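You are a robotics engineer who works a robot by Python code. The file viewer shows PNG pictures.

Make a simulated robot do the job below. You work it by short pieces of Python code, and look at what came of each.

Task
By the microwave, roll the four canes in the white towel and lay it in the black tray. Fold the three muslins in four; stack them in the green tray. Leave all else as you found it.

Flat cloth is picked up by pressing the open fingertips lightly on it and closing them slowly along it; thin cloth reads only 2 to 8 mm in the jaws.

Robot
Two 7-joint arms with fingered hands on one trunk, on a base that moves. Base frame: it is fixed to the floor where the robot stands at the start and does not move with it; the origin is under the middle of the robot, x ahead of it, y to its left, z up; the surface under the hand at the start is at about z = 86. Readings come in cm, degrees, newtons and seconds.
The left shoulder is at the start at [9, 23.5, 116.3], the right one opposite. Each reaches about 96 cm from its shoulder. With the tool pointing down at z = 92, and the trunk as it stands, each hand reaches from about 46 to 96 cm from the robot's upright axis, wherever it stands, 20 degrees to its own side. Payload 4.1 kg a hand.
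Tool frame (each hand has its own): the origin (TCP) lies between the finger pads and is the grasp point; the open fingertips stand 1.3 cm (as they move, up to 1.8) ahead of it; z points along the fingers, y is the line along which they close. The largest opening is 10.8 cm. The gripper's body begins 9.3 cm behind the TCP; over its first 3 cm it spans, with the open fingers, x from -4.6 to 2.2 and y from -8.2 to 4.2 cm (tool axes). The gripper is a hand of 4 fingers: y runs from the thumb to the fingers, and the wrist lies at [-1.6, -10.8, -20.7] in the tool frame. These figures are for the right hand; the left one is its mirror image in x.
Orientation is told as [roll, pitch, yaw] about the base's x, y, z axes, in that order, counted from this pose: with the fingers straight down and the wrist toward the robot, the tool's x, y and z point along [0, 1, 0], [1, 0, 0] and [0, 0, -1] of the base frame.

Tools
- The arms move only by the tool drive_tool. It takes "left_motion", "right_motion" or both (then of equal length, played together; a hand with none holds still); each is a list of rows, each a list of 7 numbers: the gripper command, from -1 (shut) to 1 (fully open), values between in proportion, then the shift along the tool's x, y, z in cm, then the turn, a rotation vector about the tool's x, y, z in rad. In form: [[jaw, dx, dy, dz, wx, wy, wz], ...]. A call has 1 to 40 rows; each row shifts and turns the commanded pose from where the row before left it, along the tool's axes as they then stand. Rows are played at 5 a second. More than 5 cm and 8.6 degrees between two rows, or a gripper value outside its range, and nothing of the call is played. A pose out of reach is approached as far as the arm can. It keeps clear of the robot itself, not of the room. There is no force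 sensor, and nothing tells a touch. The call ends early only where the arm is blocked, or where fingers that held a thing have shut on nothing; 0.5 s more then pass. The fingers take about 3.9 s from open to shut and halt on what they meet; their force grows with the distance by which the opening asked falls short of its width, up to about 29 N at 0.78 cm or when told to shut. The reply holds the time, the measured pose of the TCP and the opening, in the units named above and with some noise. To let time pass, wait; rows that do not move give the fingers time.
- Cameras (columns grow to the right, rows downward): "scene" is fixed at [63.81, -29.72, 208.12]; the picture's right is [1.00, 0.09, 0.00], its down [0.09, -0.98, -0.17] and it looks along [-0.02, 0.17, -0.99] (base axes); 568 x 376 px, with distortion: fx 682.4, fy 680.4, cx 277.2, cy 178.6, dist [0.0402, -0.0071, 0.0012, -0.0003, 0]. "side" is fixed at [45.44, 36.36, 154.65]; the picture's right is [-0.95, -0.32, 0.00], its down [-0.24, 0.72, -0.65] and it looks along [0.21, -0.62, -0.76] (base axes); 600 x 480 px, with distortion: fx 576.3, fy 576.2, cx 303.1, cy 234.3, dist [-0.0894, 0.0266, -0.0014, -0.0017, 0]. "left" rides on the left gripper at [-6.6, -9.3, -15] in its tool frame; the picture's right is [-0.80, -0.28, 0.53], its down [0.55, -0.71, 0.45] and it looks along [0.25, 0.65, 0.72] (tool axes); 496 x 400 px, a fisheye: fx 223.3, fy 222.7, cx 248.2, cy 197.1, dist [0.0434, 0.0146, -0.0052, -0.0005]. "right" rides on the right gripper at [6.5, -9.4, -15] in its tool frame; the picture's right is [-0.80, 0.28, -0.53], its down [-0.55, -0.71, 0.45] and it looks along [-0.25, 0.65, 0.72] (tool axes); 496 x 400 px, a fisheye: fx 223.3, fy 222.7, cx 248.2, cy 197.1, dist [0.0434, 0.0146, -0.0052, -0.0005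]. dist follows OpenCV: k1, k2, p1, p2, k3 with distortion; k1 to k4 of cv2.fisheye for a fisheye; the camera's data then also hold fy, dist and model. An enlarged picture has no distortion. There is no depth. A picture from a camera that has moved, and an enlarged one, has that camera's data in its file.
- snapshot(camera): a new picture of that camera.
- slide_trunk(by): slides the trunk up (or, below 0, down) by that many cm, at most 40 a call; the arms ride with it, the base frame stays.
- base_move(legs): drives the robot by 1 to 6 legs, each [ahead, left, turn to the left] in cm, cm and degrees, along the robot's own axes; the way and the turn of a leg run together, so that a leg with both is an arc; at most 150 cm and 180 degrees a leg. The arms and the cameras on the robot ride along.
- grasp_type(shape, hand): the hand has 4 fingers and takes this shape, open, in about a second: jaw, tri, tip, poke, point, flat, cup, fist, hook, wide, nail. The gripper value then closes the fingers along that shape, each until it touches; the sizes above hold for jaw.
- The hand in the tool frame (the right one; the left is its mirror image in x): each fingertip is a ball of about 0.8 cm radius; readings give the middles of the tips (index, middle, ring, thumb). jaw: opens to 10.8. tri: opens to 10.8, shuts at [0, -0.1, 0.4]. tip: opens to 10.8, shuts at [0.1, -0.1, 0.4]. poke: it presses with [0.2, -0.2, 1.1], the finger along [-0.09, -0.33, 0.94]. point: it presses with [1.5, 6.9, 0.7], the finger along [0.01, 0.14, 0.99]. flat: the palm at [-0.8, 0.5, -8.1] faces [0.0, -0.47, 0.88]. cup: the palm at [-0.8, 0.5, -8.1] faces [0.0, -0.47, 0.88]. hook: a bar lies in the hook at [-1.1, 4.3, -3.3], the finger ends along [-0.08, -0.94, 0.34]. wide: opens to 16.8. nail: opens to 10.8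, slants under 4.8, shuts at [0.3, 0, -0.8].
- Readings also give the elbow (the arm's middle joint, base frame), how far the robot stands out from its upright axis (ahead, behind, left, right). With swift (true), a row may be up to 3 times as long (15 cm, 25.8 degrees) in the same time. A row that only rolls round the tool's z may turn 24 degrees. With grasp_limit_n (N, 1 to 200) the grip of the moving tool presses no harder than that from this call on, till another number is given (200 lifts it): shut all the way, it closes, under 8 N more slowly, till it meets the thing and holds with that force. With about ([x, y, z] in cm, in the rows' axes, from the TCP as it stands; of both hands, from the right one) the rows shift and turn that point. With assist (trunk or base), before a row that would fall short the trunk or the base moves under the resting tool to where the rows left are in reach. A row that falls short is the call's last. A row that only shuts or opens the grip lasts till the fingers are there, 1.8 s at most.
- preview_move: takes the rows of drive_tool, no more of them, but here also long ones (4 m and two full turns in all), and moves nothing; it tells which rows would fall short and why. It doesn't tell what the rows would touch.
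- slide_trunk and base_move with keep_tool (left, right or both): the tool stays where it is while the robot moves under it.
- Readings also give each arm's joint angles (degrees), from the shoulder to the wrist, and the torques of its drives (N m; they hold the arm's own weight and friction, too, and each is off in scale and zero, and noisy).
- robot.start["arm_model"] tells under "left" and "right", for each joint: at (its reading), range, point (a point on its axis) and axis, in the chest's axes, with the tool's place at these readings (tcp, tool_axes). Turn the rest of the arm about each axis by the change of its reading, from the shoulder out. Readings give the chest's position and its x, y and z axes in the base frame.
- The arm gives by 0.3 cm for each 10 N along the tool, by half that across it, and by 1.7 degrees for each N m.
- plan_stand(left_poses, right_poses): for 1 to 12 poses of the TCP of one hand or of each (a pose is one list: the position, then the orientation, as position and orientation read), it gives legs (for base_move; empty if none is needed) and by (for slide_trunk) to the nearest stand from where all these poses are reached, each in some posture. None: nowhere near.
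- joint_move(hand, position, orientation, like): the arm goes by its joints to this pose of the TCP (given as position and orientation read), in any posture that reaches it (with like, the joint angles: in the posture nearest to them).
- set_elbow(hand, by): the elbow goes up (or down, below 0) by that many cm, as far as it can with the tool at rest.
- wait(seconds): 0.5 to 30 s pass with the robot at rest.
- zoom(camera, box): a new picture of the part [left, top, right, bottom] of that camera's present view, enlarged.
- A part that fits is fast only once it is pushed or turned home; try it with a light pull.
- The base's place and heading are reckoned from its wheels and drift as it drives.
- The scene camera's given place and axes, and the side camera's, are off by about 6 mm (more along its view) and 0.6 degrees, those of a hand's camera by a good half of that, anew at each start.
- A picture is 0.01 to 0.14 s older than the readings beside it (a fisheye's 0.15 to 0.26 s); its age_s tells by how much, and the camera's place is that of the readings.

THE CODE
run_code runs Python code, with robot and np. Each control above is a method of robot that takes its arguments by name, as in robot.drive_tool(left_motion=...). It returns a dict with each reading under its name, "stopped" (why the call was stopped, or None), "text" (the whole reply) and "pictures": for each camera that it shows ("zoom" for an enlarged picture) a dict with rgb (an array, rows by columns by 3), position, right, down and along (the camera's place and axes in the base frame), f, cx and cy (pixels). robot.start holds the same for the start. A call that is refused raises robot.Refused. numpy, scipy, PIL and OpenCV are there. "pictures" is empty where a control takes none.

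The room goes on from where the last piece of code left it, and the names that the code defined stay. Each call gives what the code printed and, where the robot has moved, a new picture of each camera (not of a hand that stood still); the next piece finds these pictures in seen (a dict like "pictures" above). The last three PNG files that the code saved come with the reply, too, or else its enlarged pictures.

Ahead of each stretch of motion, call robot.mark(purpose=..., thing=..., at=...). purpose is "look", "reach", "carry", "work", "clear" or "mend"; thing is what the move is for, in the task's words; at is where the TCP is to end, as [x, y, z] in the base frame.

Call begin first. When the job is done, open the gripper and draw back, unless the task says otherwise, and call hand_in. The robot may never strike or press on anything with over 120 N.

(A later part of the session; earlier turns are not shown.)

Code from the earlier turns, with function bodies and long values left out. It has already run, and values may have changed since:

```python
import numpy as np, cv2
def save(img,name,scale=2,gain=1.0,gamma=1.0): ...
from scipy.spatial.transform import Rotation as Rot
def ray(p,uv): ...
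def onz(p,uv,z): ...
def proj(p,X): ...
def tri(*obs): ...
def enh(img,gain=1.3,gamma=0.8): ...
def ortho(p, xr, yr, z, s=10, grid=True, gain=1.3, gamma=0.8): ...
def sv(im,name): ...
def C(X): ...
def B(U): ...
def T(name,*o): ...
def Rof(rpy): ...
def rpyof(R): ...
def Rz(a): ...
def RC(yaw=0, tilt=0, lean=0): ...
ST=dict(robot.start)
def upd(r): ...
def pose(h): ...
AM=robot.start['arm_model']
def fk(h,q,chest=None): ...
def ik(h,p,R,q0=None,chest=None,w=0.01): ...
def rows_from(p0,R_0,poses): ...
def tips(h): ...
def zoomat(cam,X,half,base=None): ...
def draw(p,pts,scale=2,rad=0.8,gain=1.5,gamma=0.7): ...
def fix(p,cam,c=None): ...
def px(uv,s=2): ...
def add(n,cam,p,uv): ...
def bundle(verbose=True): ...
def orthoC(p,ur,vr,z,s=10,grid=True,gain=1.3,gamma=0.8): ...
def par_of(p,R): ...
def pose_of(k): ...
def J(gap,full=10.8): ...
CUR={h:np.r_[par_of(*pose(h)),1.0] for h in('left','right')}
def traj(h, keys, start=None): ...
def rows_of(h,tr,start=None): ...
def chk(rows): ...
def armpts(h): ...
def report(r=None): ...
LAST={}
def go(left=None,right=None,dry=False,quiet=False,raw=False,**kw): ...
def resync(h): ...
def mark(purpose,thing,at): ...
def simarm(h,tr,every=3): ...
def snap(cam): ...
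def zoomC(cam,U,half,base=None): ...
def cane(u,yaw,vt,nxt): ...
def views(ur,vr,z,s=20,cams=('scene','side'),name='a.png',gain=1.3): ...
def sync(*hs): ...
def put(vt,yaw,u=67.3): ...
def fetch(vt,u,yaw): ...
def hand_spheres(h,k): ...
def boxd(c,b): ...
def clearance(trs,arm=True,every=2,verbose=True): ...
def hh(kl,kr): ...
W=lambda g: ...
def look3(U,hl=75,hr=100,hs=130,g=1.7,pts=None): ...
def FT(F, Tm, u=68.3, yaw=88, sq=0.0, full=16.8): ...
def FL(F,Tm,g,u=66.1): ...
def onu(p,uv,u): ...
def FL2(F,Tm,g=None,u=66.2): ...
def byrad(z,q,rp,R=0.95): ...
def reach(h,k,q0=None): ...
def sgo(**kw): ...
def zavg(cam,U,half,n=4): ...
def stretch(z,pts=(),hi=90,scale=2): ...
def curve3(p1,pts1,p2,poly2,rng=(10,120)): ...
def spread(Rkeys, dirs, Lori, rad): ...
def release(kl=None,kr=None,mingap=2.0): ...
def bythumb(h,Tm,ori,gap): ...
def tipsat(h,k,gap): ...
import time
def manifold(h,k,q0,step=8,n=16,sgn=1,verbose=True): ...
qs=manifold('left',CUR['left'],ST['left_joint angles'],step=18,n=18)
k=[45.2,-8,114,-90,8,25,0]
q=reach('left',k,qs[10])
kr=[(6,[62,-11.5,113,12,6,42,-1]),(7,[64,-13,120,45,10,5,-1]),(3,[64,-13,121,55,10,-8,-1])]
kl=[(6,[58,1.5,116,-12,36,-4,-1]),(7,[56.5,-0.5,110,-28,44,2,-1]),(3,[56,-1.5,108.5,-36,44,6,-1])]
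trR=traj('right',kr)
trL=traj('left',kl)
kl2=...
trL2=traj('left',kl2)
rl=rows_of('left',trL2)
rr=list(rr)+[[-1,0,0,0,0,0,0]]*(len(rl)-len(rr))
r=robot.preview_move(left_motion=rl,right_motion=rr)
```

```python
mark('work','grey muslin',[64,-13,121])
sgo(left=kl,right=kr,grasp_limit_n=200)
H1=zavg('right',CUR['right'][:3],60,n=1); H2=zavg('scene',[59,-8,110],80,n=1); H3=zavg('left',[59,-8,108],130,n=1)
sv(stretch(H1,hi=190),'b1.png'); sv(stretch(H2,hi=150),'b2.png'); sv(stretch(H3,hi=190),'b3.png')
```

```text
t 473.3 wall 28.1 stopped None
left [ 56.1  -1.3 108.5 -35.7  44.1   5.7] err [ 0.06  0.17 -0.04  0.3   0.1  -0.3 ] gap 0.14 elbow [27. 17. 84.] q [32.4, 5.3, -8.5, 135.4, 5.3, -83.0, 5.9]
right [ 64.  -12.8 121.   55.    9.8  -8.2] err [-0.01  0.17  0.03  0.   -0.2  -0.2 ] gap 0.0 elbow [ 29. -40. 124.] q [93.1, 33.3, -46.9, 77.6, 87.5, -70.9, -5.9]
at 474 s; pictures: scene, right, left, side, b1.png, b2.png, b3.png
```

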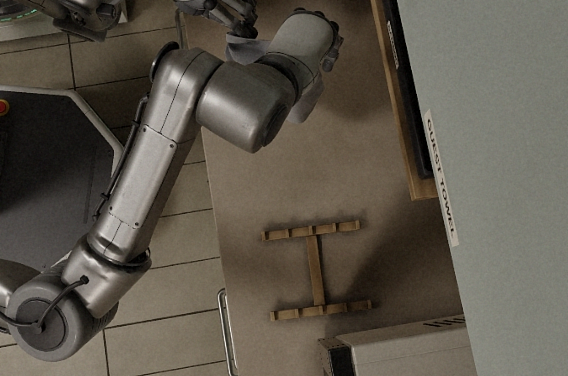

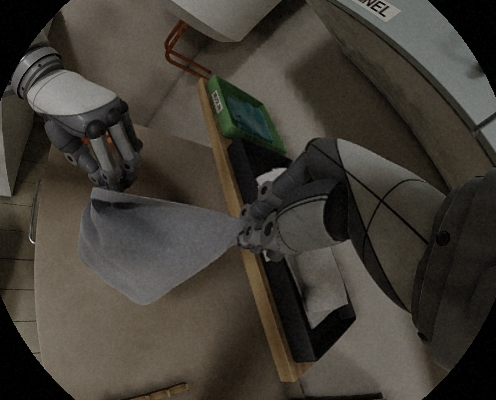

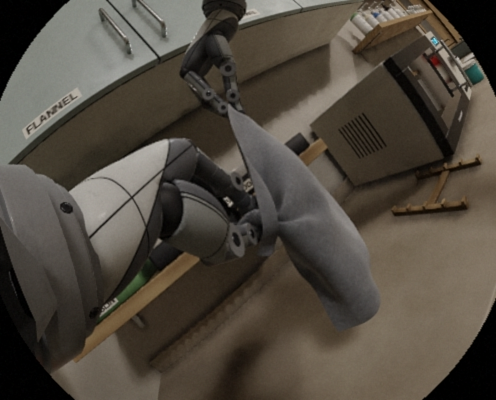

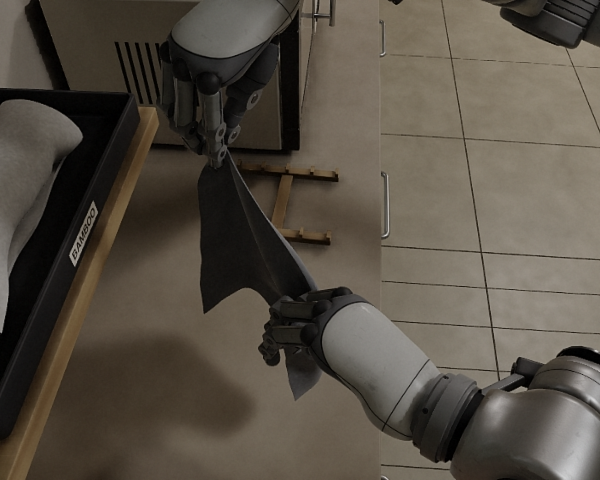

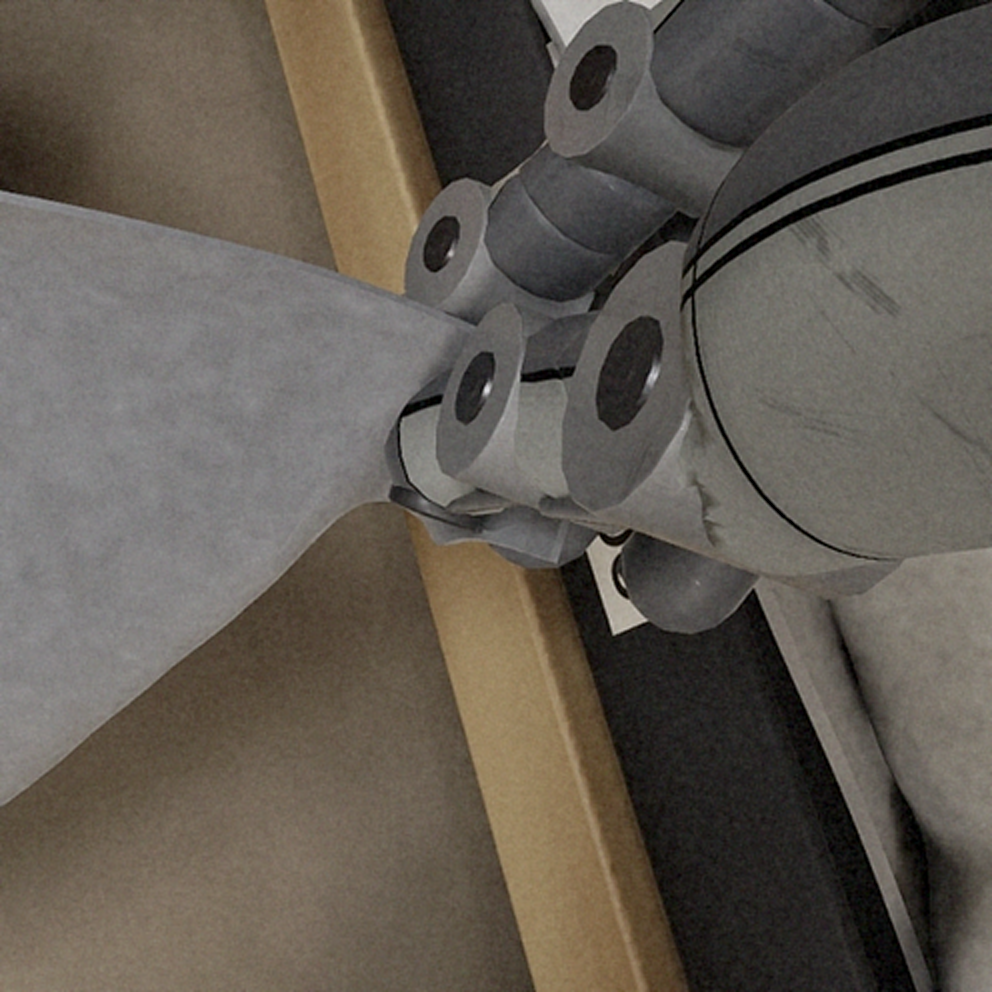

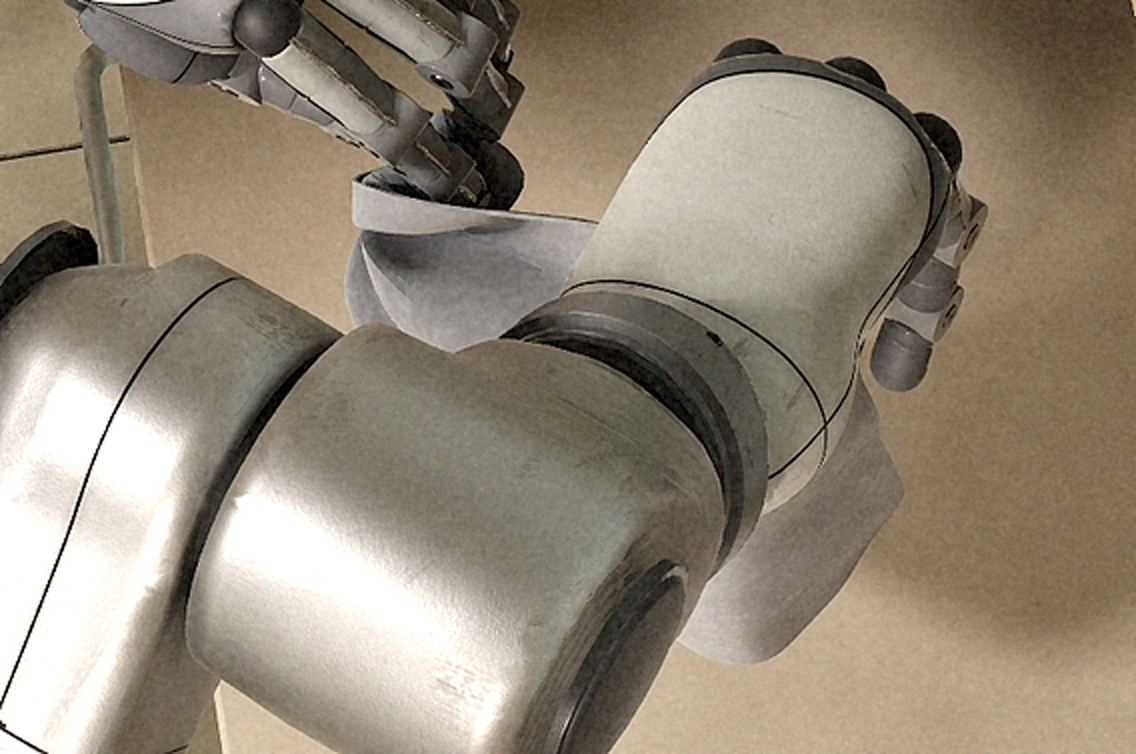

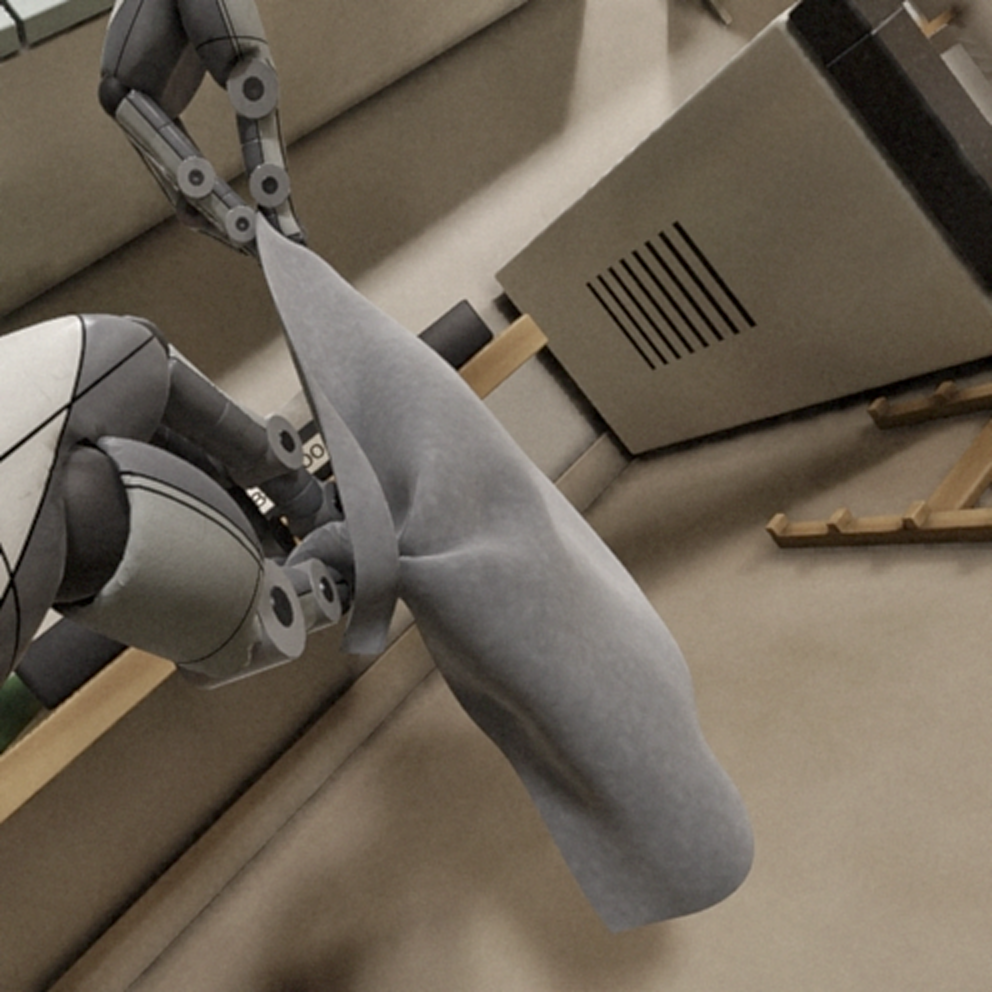

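```python
mark('clear','grey muslin',[49,3,106])
ok=release(kl=[(1,[56,-1.5,108.5,-36,44,6,J(4.5)])])
if ok:
    sgo(left=[(4,[52.5,2,109,-46,42,12,J(4.5)]),(6,[49,2,106,-68,28,32,J(4)])])
for i in range(5): snap('side')
```

```text
{'left': 4.54}
t 477.9 wall 9.0 stopped None
left [ 51.2   2.1 108.3 -53.4  38.5  18.1] err [  2.18   0.1    2.3   14.6   10.5  -13.9 ] gap 4.37 elbow [25.  6. 87.] q [38.3, -12.1, 10.7, 144.6, 12.9, -105.3, -27.1]
right [ 64.  -12.9 121.   55.   10.   -8.1] err [-0.03  0.06  0.04 -0.   -0.   -0.1 ] gap 0.0 elbow [ 29. -40. 124.] q [93.0, 33.4, -46.8, 77.7, 87.6, -70.8, -5.9]
at 479 s; pictures: scene, left, side
```

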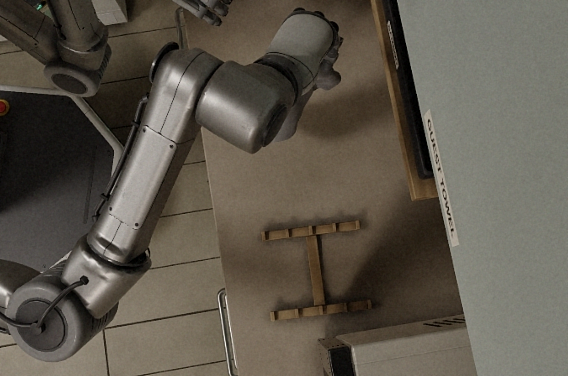

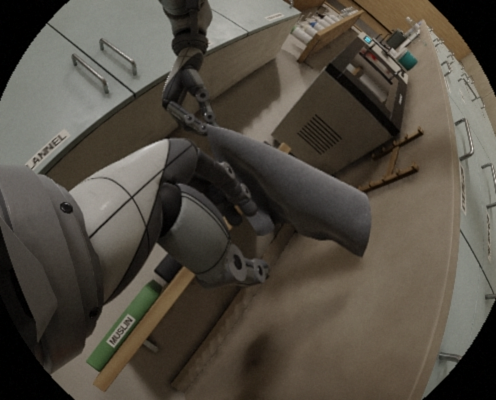

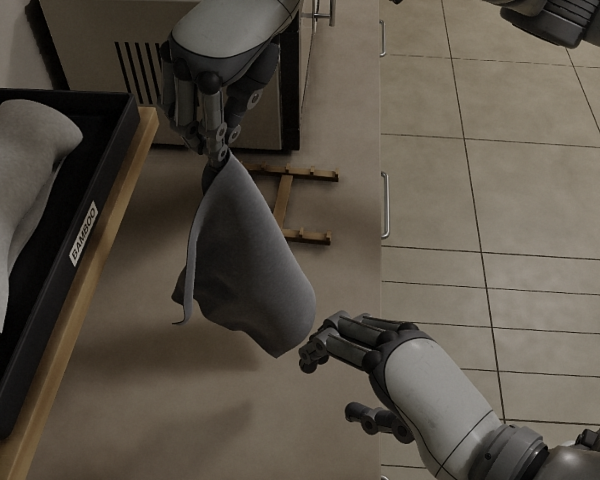

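```python
print([l for l in LAST['r']['text'].split('\n') if 'reach' in l])
j=CUR['left'][6]; sync('left'); CUR['left'][6]=J(4.37)
for i in range(8): snap('side')
K1=zavg('side',[63,-11,104],130,n=2); K2=zavg('right',[63,-11,102],100,n=2); K3=zavg('left',[63,-11,104],110,n=2); K4=zavg('scene',[63,-11,104],70,n=2)
sv(stretch(K1,hi=140),'b1.png'); sv(stretch(K2,hi=190),'b2.png'); sv(stretch(K3,hi=170),'b3.png')
```

```text
["left hand out of reach, approached as far as the arm can: row 7 (row 7: the arm would meet the robot's body; short by 1.0 cm and 5.0 degrees)"]
at 482 s; pictures: b1.png, b2.png, b3.png
```

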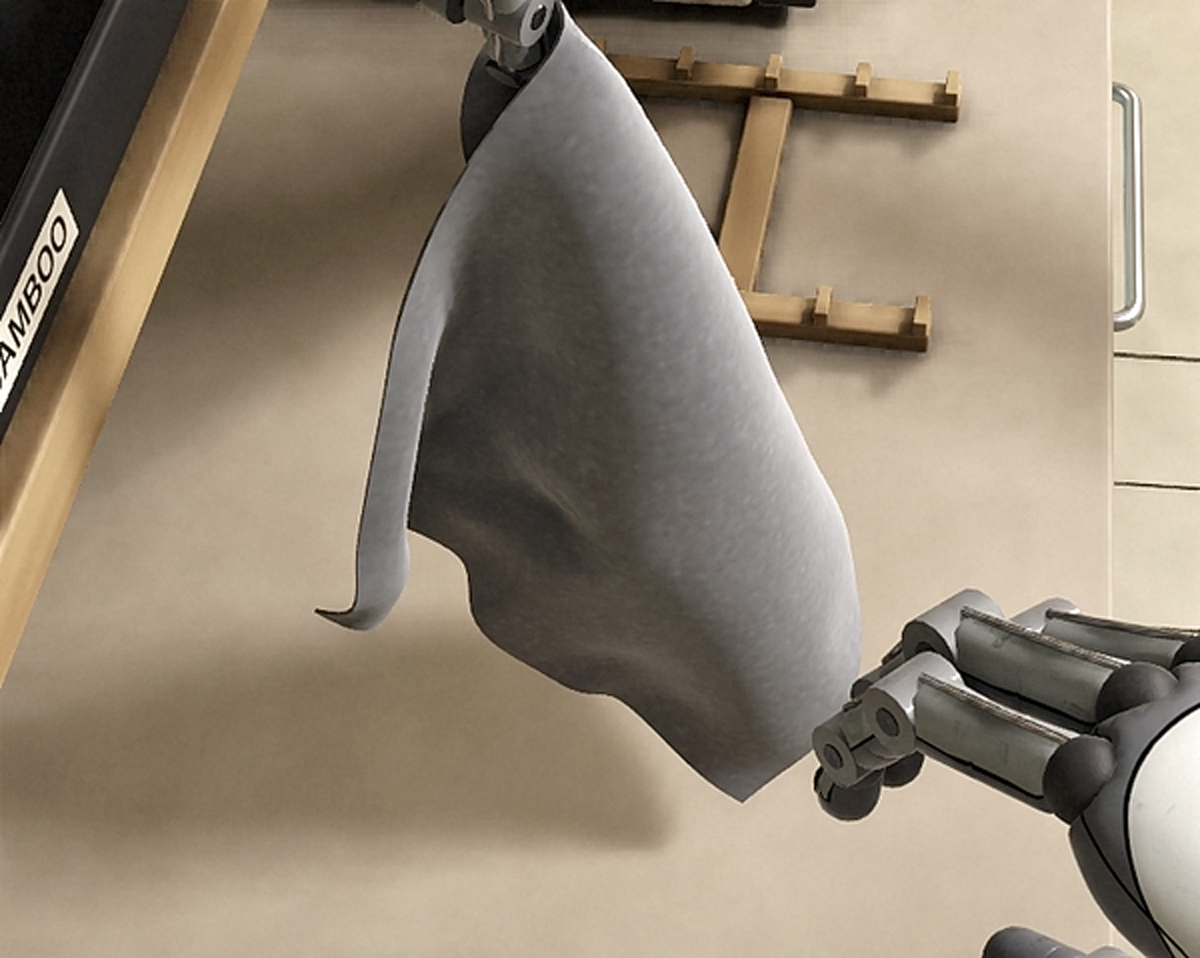

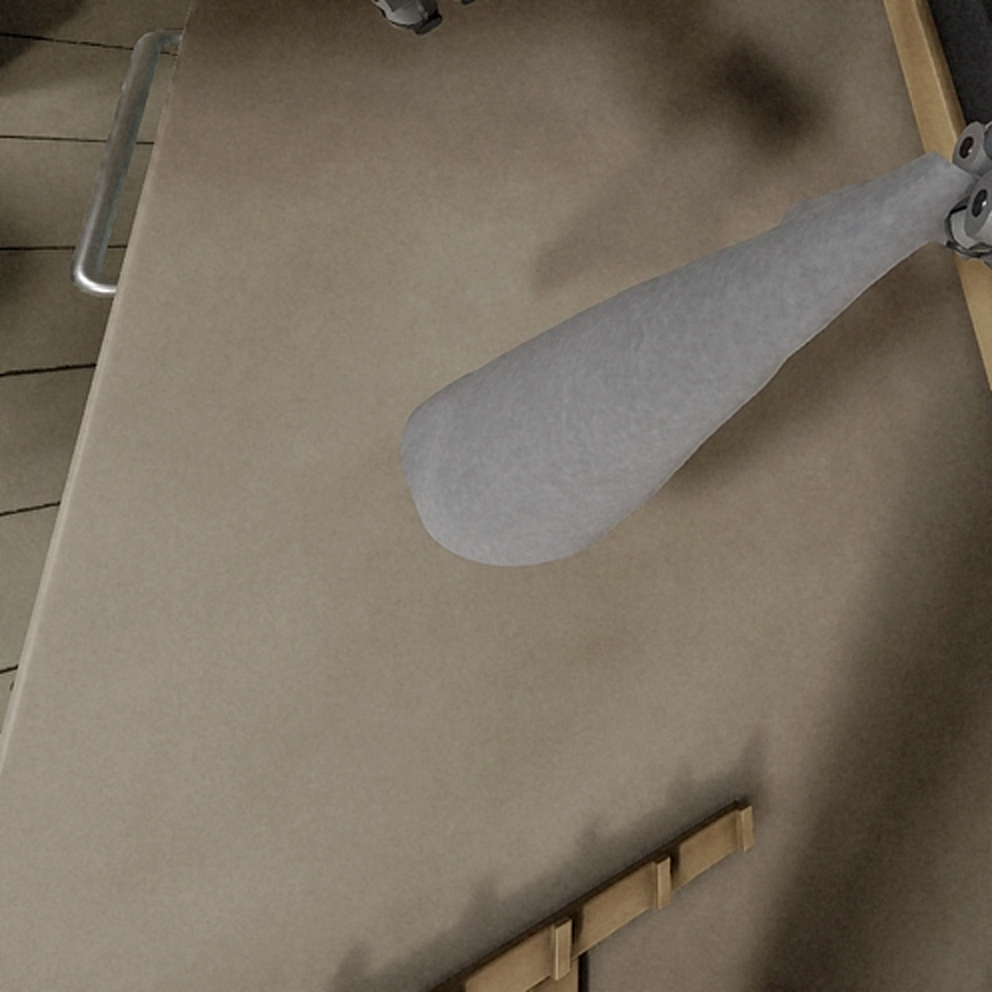

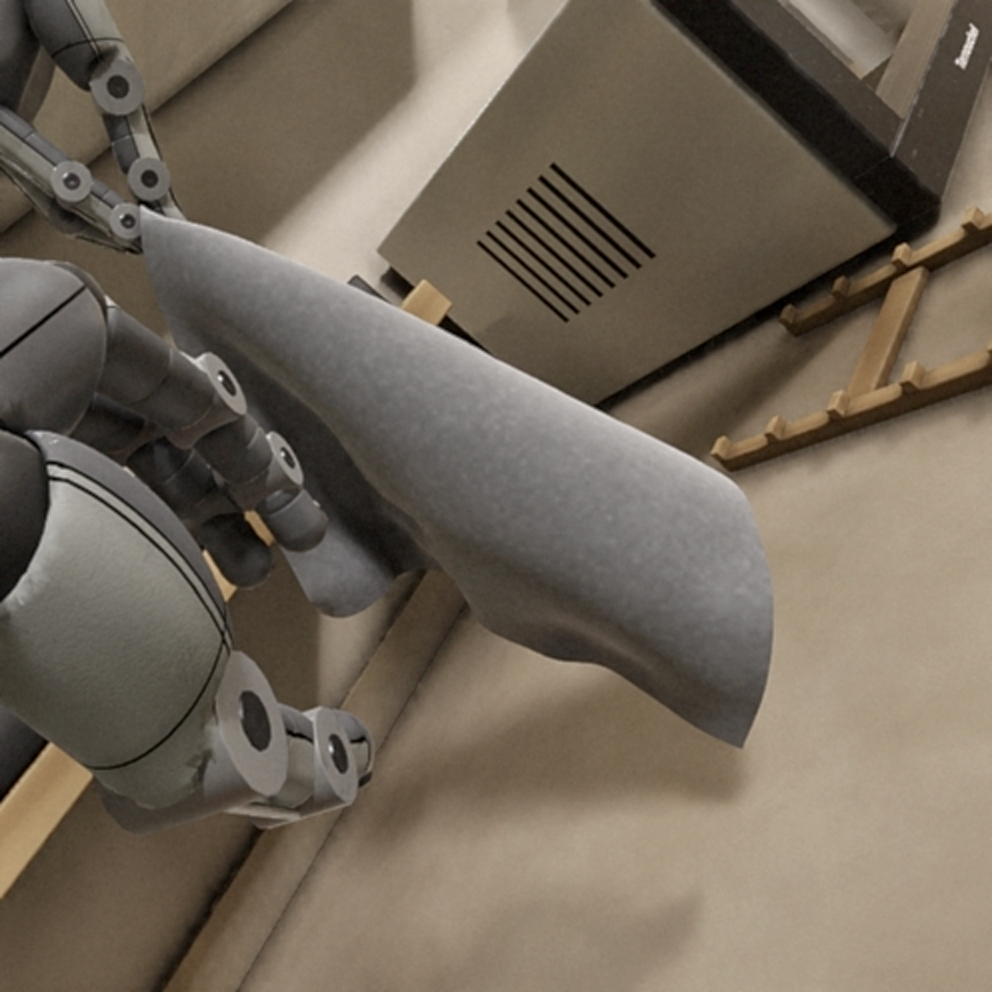

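```python
T('bottom',(K1,px((742,801))),(K3,px((743,748))))
T('lobe',(K1,px((365,630))),(K3,px((340,616))))
T('notch',(K1,px((410,528))),(K3,px((400,574))))
print('hem'); curve3(K1,[(680,752),(610,696),(540,668),(480,630),(462,556),(430,535)],K3,[(743,748),(670,707),(600,665),(560,660),(485,628),(455,585),(430,568),(400,574),(380,598),(340,616)],rng=(30,90))
print('edge'); curve3(K1,[(540,65),(490,130),(440,210),(400,310),(370,450),(356,590)],K3,[(141,208),(145,255),(160,300),(176,345),(230,440),(275,540),(300,585),(325,612)],rng=(30,90))
sv(stretch(K4,hi=150),'b4.png')
```

```text
bottom [59.36  5.75 88.81] ctr [59.03 -8.47 88.81] [0.04, 0.04]
lobe [ 68.53  10.93 103.15] ctr [ 69.17  -5.61 103.15] [0.05, 0.05]
notch [ 69.4    6.95 101.92] ctr [ 69.07  -9.68 101.92] [0.24, 0.24]
hem
(680, 752) [61.2 -9.1 90.7] px err 0.1
(610, 696) [63.6 -9.9 92.8] px err 0.0
(540, 668) [65.6 -9.4 95.2] px err 0.2
(480, 630) [ 65.9  -5.8 103.2] px err 0.2
(462, 556) [ 67.3  -9.1 101.9] px err 0.1
(430, 535) [ 68.6 -10.4 101. ] px err 0.0
edge
(540, 65) [ 63.1 -10.8 121. ] px err 0.2
(490, 130) [ 64.4 -10.1 119.3] px err 0.2
(440, 210) [ 65.8  -9.3 117.2] px err 0.3
(400, 310) [ 67.1  -8.6 114. ] px err 0.3
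(370, 450) [ 68.2  -7.1 109.9] px err 0.2
(356, 590) [ 69.   -5.5 105.4] px err 0.1
at 482 s; pictures: b4.png
```

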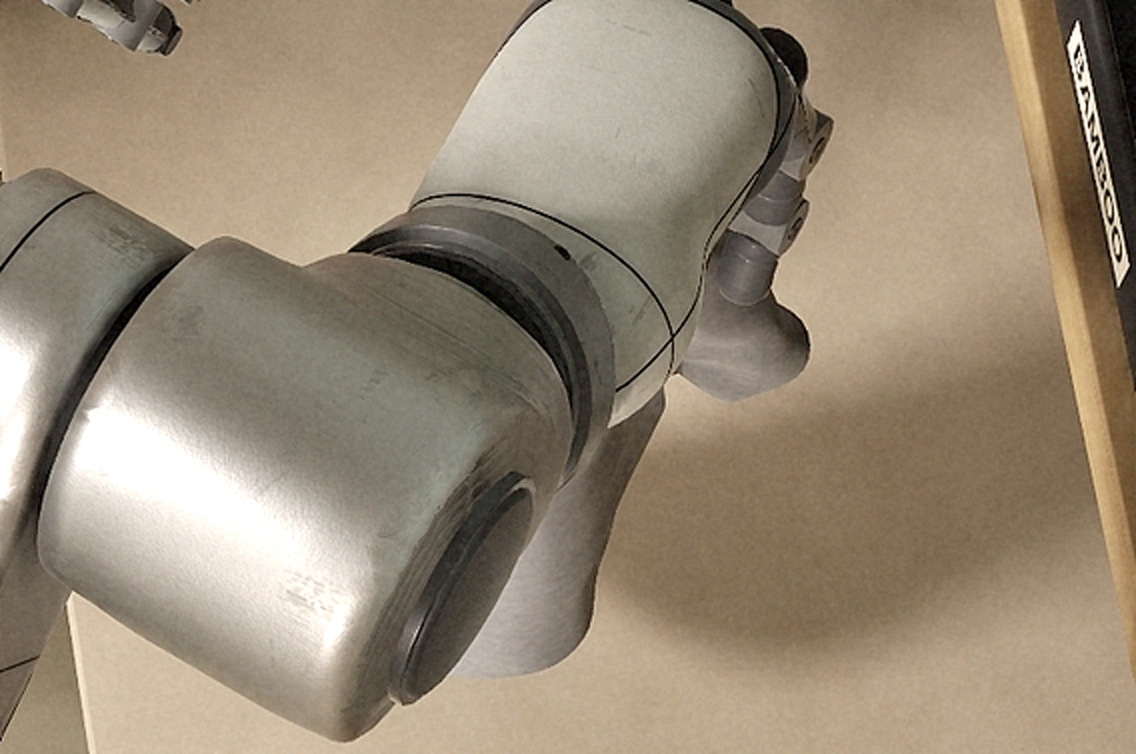

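```python
kr=[(7,[63.5,-17,121,82,6,-24,-1]),(8,[62.5,-22,120.5,110,0,-42,-1])]
kl=[(6,[52,-2.5,106,-64,32,28,J(4)]),(9,[48.5,-8,102,-88,14,56,J(3.6)])]
trR=traj('right',kr); trL=traj('left',kl); print(chk(rows_of('right',trR)),chk(rows_of('left',trL)))
clearance({'left':trL,'right':trR}); simarm('right',trR,4); simarm('left',trL,3)
r=robot.preview_move(left_motion=rows_of('left',trL),right_motion=rows_of('right',trR)); print(r['text'])
```

```text
(np.float64(0.85), np.float64(5.64)) (np.float64(1.14), np.float64(5.06))
left 0 ik err 1.0 [  44.  -20.   18.  141.    8. -107.  -38.]
close: {} hands (18.8, 6, (np.int64(0), np.int64(4)))
0 [ 64. -13. 121.  56.  10.  -9.] e 0.0 wrist [ 55. -24. 140.] elbow [ 29. -40. 124.] [ 93.  33. -47.  76.  88. -71.  -8.]
4 [ 64. -16. 121.  73.   7. -19.] e 0.0 wrist [ 55. -27. 140.] elbow [ 28. -41. 123.] [ 91.  35. -43.  76.  93. -73. -30.]
8 [ 63. -18. 121.  91.   4. -29.] e 0.0 wrist [ 55. -31. 139.] elbow [ 28. -43. 122.] [ 88.  37. -39.  76.  98. -76. -54.]
12 [ 63. -21. 121. 107.   1. -40.] e 0.0 wrist [ 54. -36. 137.] elbow [ 27. -45. 120.] [ 84.  39. -33.  77. 104. -80. -77.]
14 [ 62. -22. 120. 110.   0. -42.] e 0.0 wrist [ 54. -36. 137.] elbow [ 26. -46. 119.] [ 83.  39. -32.  76. 105. -81. -81.]
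0 [ 51.   2. 108. -54.  38.  19.] e 1.04 wrist [ 36.  15. 118.] elbow [24.  1. 90.] [  44.  -20.   18.  141.    8. -107.  -38.]
3 [ 52.  -1. 107. -59.  35.  24.] e 0.0 wrist [ 36.  13. 117.] elbow [22.  1. 88.] [  40.  -20.   11.  140.    7. -104.  -40.]
6 [ 52.  -3. 106. -66.  30.  31.] e 0.0 wrist [ 36.  10. 116.] elbow [21.  1. 87.] [  37.  -20.    5.  137.    5. -101.  -45.]
9 [ 51.  -6. 104. -77.  23.  42.] e 0.0 wrist [ 34.   7. 115.] elbow [19.  3. 85.] [ 31. -19.  -5. 137.   2. -98. -53.]
12 [ 49.  -8. 102. -86.  16.  53.] e 0.0 wrist [ 32.   5. 113.] elbow [17.  6. 83.] [ 25. -16. -15. 138.   1. -92. -61.]
14 [ 48.  -8. 102. -88.  14.  56.] e 0.0 wrist [ 32.   5. 112.] elbow [16.  6. 82.] [ 23. -15. -17. 138.   1. -90. -63.]
every row is in reach
left fingertips at the last pose, as now bent (base frame): [[49.8, 0.8, 101.8], [50.6, 1.4, 103.3], [51.2, 1.9, 104.9], [48.6, 6.6, 101.3]]
right fingertips at the last pose, as now bent (base frame): [[65.1, -6.1, 119.4], [66.7, -6.0, 120.8], [67.6, -5.4, 122.4], [65.8, -6.5, 120.1]]
at 482 s; pictures: scene, side
```

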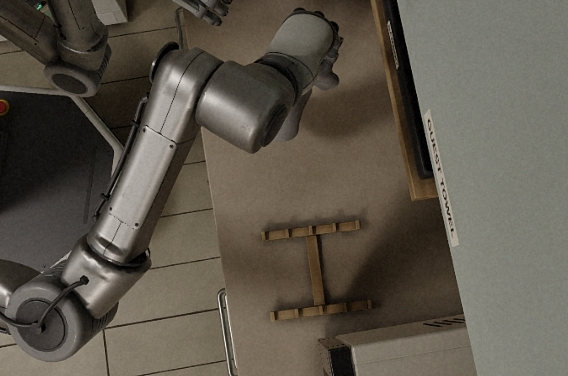

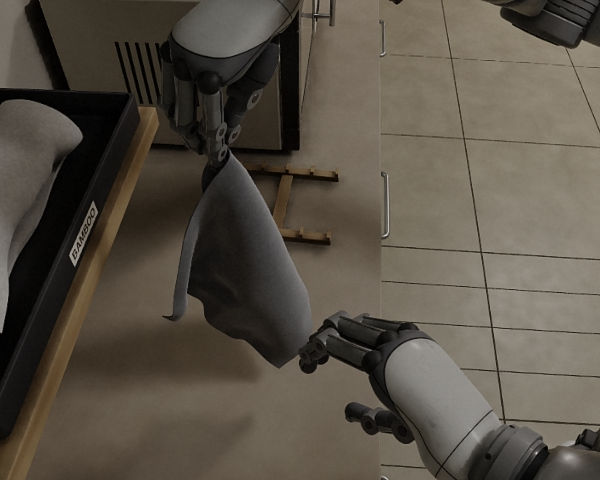

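```python
mark('reach','grey muslin second corner',[48.5,-8,102])
sgo(left=kl,right=kr,grasp_limit_n=200)
time.sleep(3)
for i in range(6): snap('side')
Uc=[58,-18,103]
K1=zavg('side',Uc,110,n=1); K2=zavg('right',Uc,90,n=1); K3=zavg('left',Uc,100,n=1); K4=zavg('scene',Uc,70,n=1)
sv(stretch(K1,hi=140),'b1.png'); sv(stretch(K3,hi=170),'b3.png'); sv(stretch(K2,hi=190),'b2.png')
```

```text
t 485.6 wall 17.0 stopped None
left [ 48.5  -8.  101.9 -87.7  14.   55.6] err [ 0.05  0.   -0.08  0.3  -0.   -0.4 ] gap 3.72 elbow [26. 23. 84.] q [29.2, 16.0, -33.3, 140.3, 5.2, -82.4, -28.7]
right [ 62.5 -21.9 120.6 110.   -0.3 -42. ] err [-0.03  0.07  0.11 -0.   -0.3  -0.  ] gap 0.0 elbow [ 26. -46. 120.] q [83.6, 39.9, -32.7, 77.5, 105.6, -79.9, -80.7]
at 489 s; pictures: scene, right, left, side, b1.png, b3.png, b2.png
```

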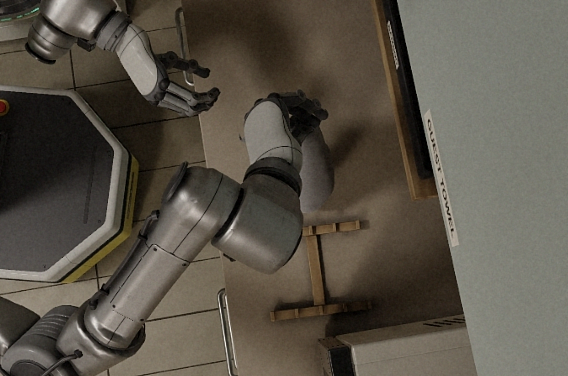

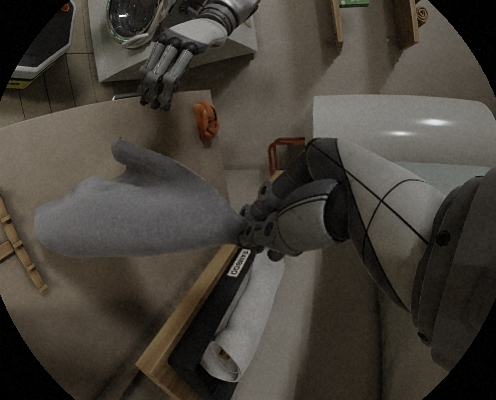

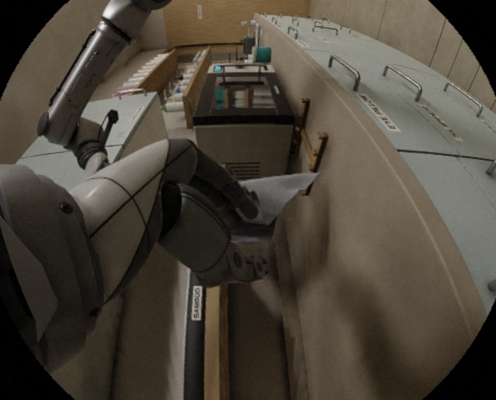

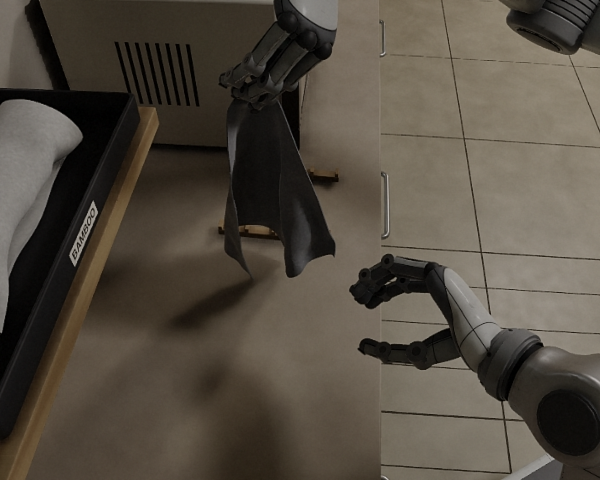

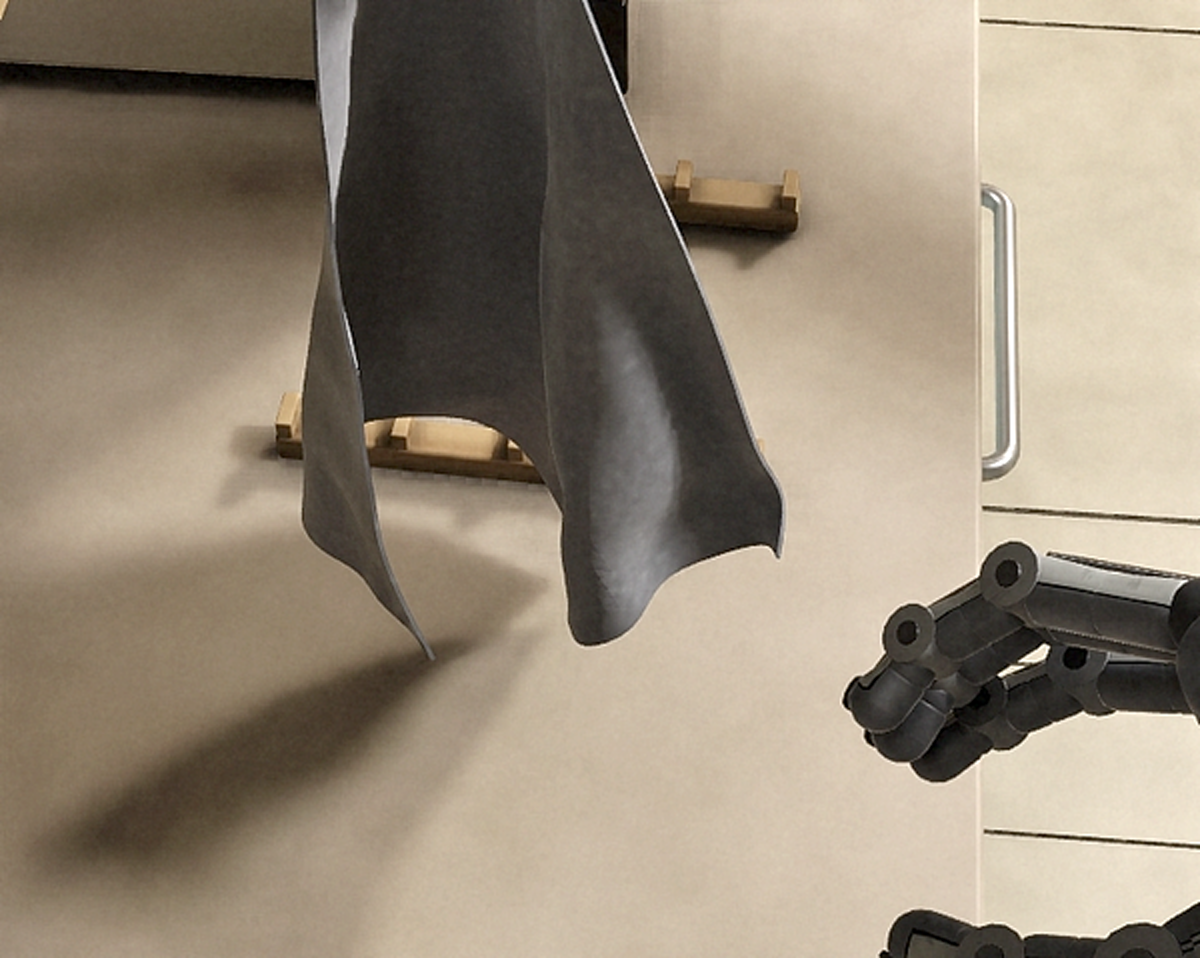

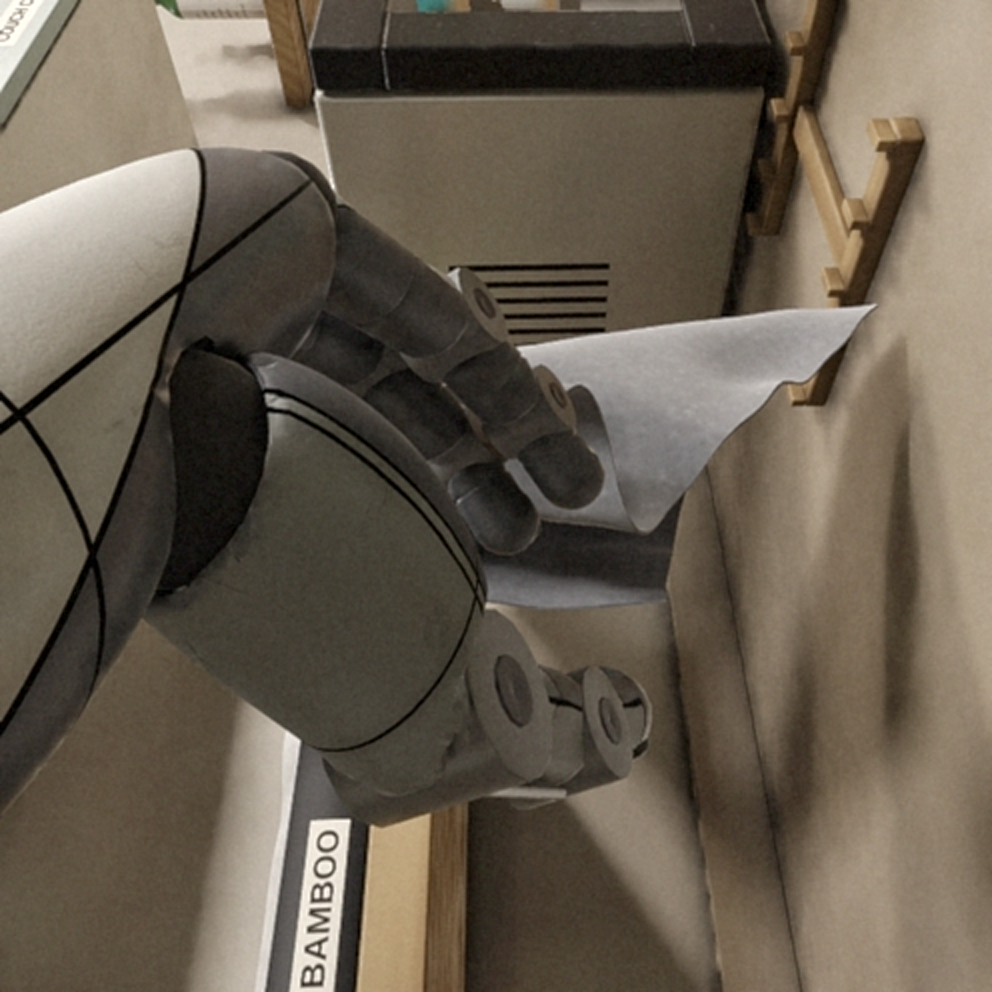

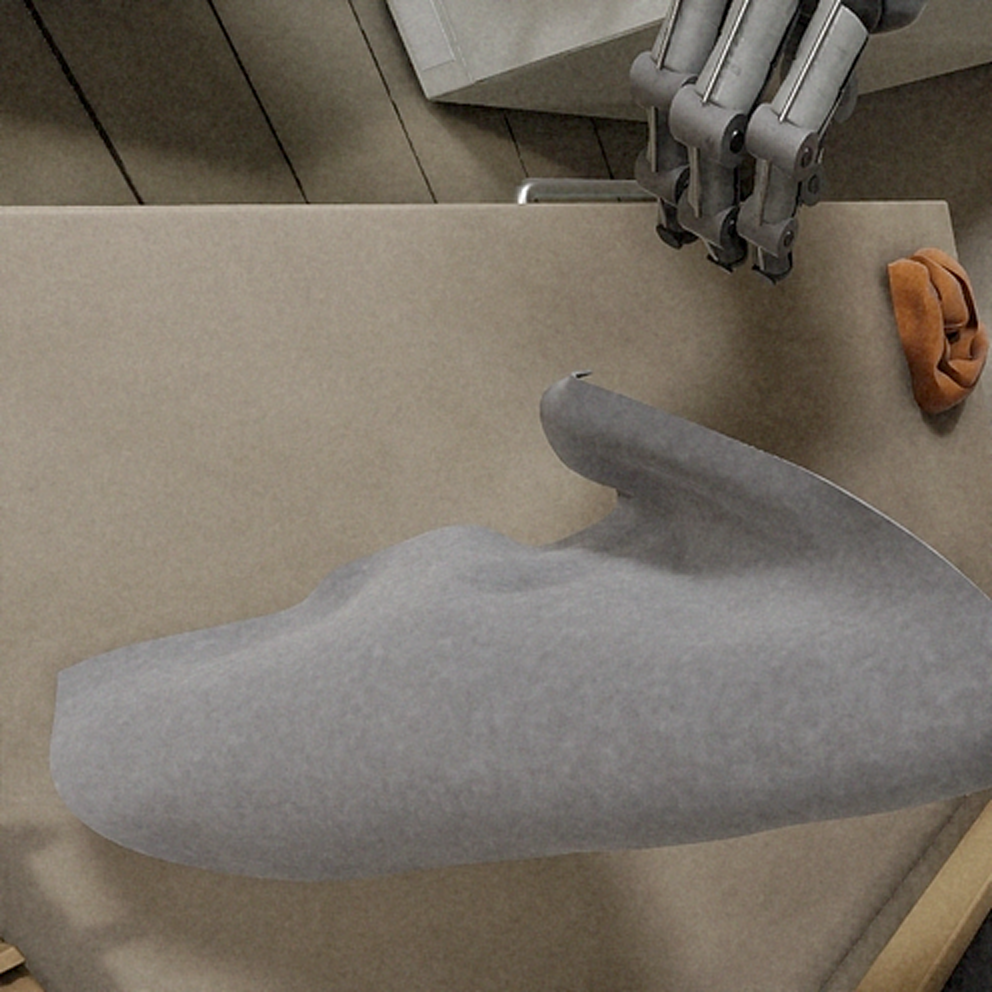

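```python
T('tip',(K1,px((779,557))),(K2,px((591,373))))
up2=[(591,373),(575,373),(580,380),(620,394),(700,428),(790,462),(860,500),(930,548),(990,602)]
print('upper'); e1=curve3(K1,[(783,520),(779,488),(755,445),(730,375),(700,285),(660,180),(620,80)],K2,up2,rng=(40,90))
lo2=[(591,373),(572,375),(552,385),(541,405),(545,440),(570,470),(617,490),(615,510),(580,533),(540,547)]
print('lower'); e2=curve3(K1,[(765,546),(735,549),(700,560),(668,580),(640,615),(600,643)],K2,lo2,rng=(40,90))
lo3=[(572,387),(585,387),(598,405),(607,445),(618,490),(632,522),(645,531),(662,518),(690,480),(725,438)]
print('lower3'); e3=curve3(K1,[(765,546),(735,549),(700,560),(668,580),(640,615),(600,643)],K3,lo3,rng=(40,90))
K5=zavg('side',[54,-19,102],40,n=2);K6=zavg('right',[54,-19,102],30,n=2);K7=zavg('left',[54,-19,102],35,n=2)
sv(stretch(K5,hi=140),'b1.png'); sv(stretch(K6,hi=190),'b2.png'); sv(stretch(K7,hi=170),'b3.png')
```

```text
tip [ 55.35  -3.6  101.9 ] ctr [ 52.92 -16.61 101.9 ] [0.14, 0.14]
upper
(783, 520) [ 53.  -17.4 102.6] px err 0.1
(779, 488) [ 53.2 -17.7 103.6] px err 0.0
(755, 445) [ 53.9 -17.7 105.2] px err 0.4
(730, 375) [ 54.6 -18.  107.5] px err 0.4
(700, 285) [ 55.5 -18.4 110.4] px err 0.2
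(660, 180) [ 56.6 -19.  113.3] px err 0.2
(620, 80) [ 57.6 -19.9 115.7] px err 0.5
lower
(765, 546) [ 53.5 -17.9 100.8] px err 0.2
(735, 549) [ 54.3 -17.9 100.4] px err 0.4
(700, 560) [ 55.3 -17.6 100.2] px err 0.2
(668, 580) [ 56.1 -17.  100.1] px err 0.2
(640, 615) [ 56.8 -16.   99.7] px err 0.2
(600, 643) [ 57.8 -15.5  98.9] px err 0.1
lower3
(765, 546) [ 53.5 -18.  100.6] px err 0.2
(735, 549) [ 54.3 -18.  100.3] px err 0.3
(700, 560) [ 55.3 -17.8 100. ] px err 0.2
(668, 580) [ 56.1 -17.2  99.8] px err 0.2
(640, 615) [ 56.8 -16.1  99.5] px err 0.3
(600, 643) [ 57.9 -16.1  98.1] px err 0.1
at 489 s; pictures: b1.png, b2.png, b3.png
```

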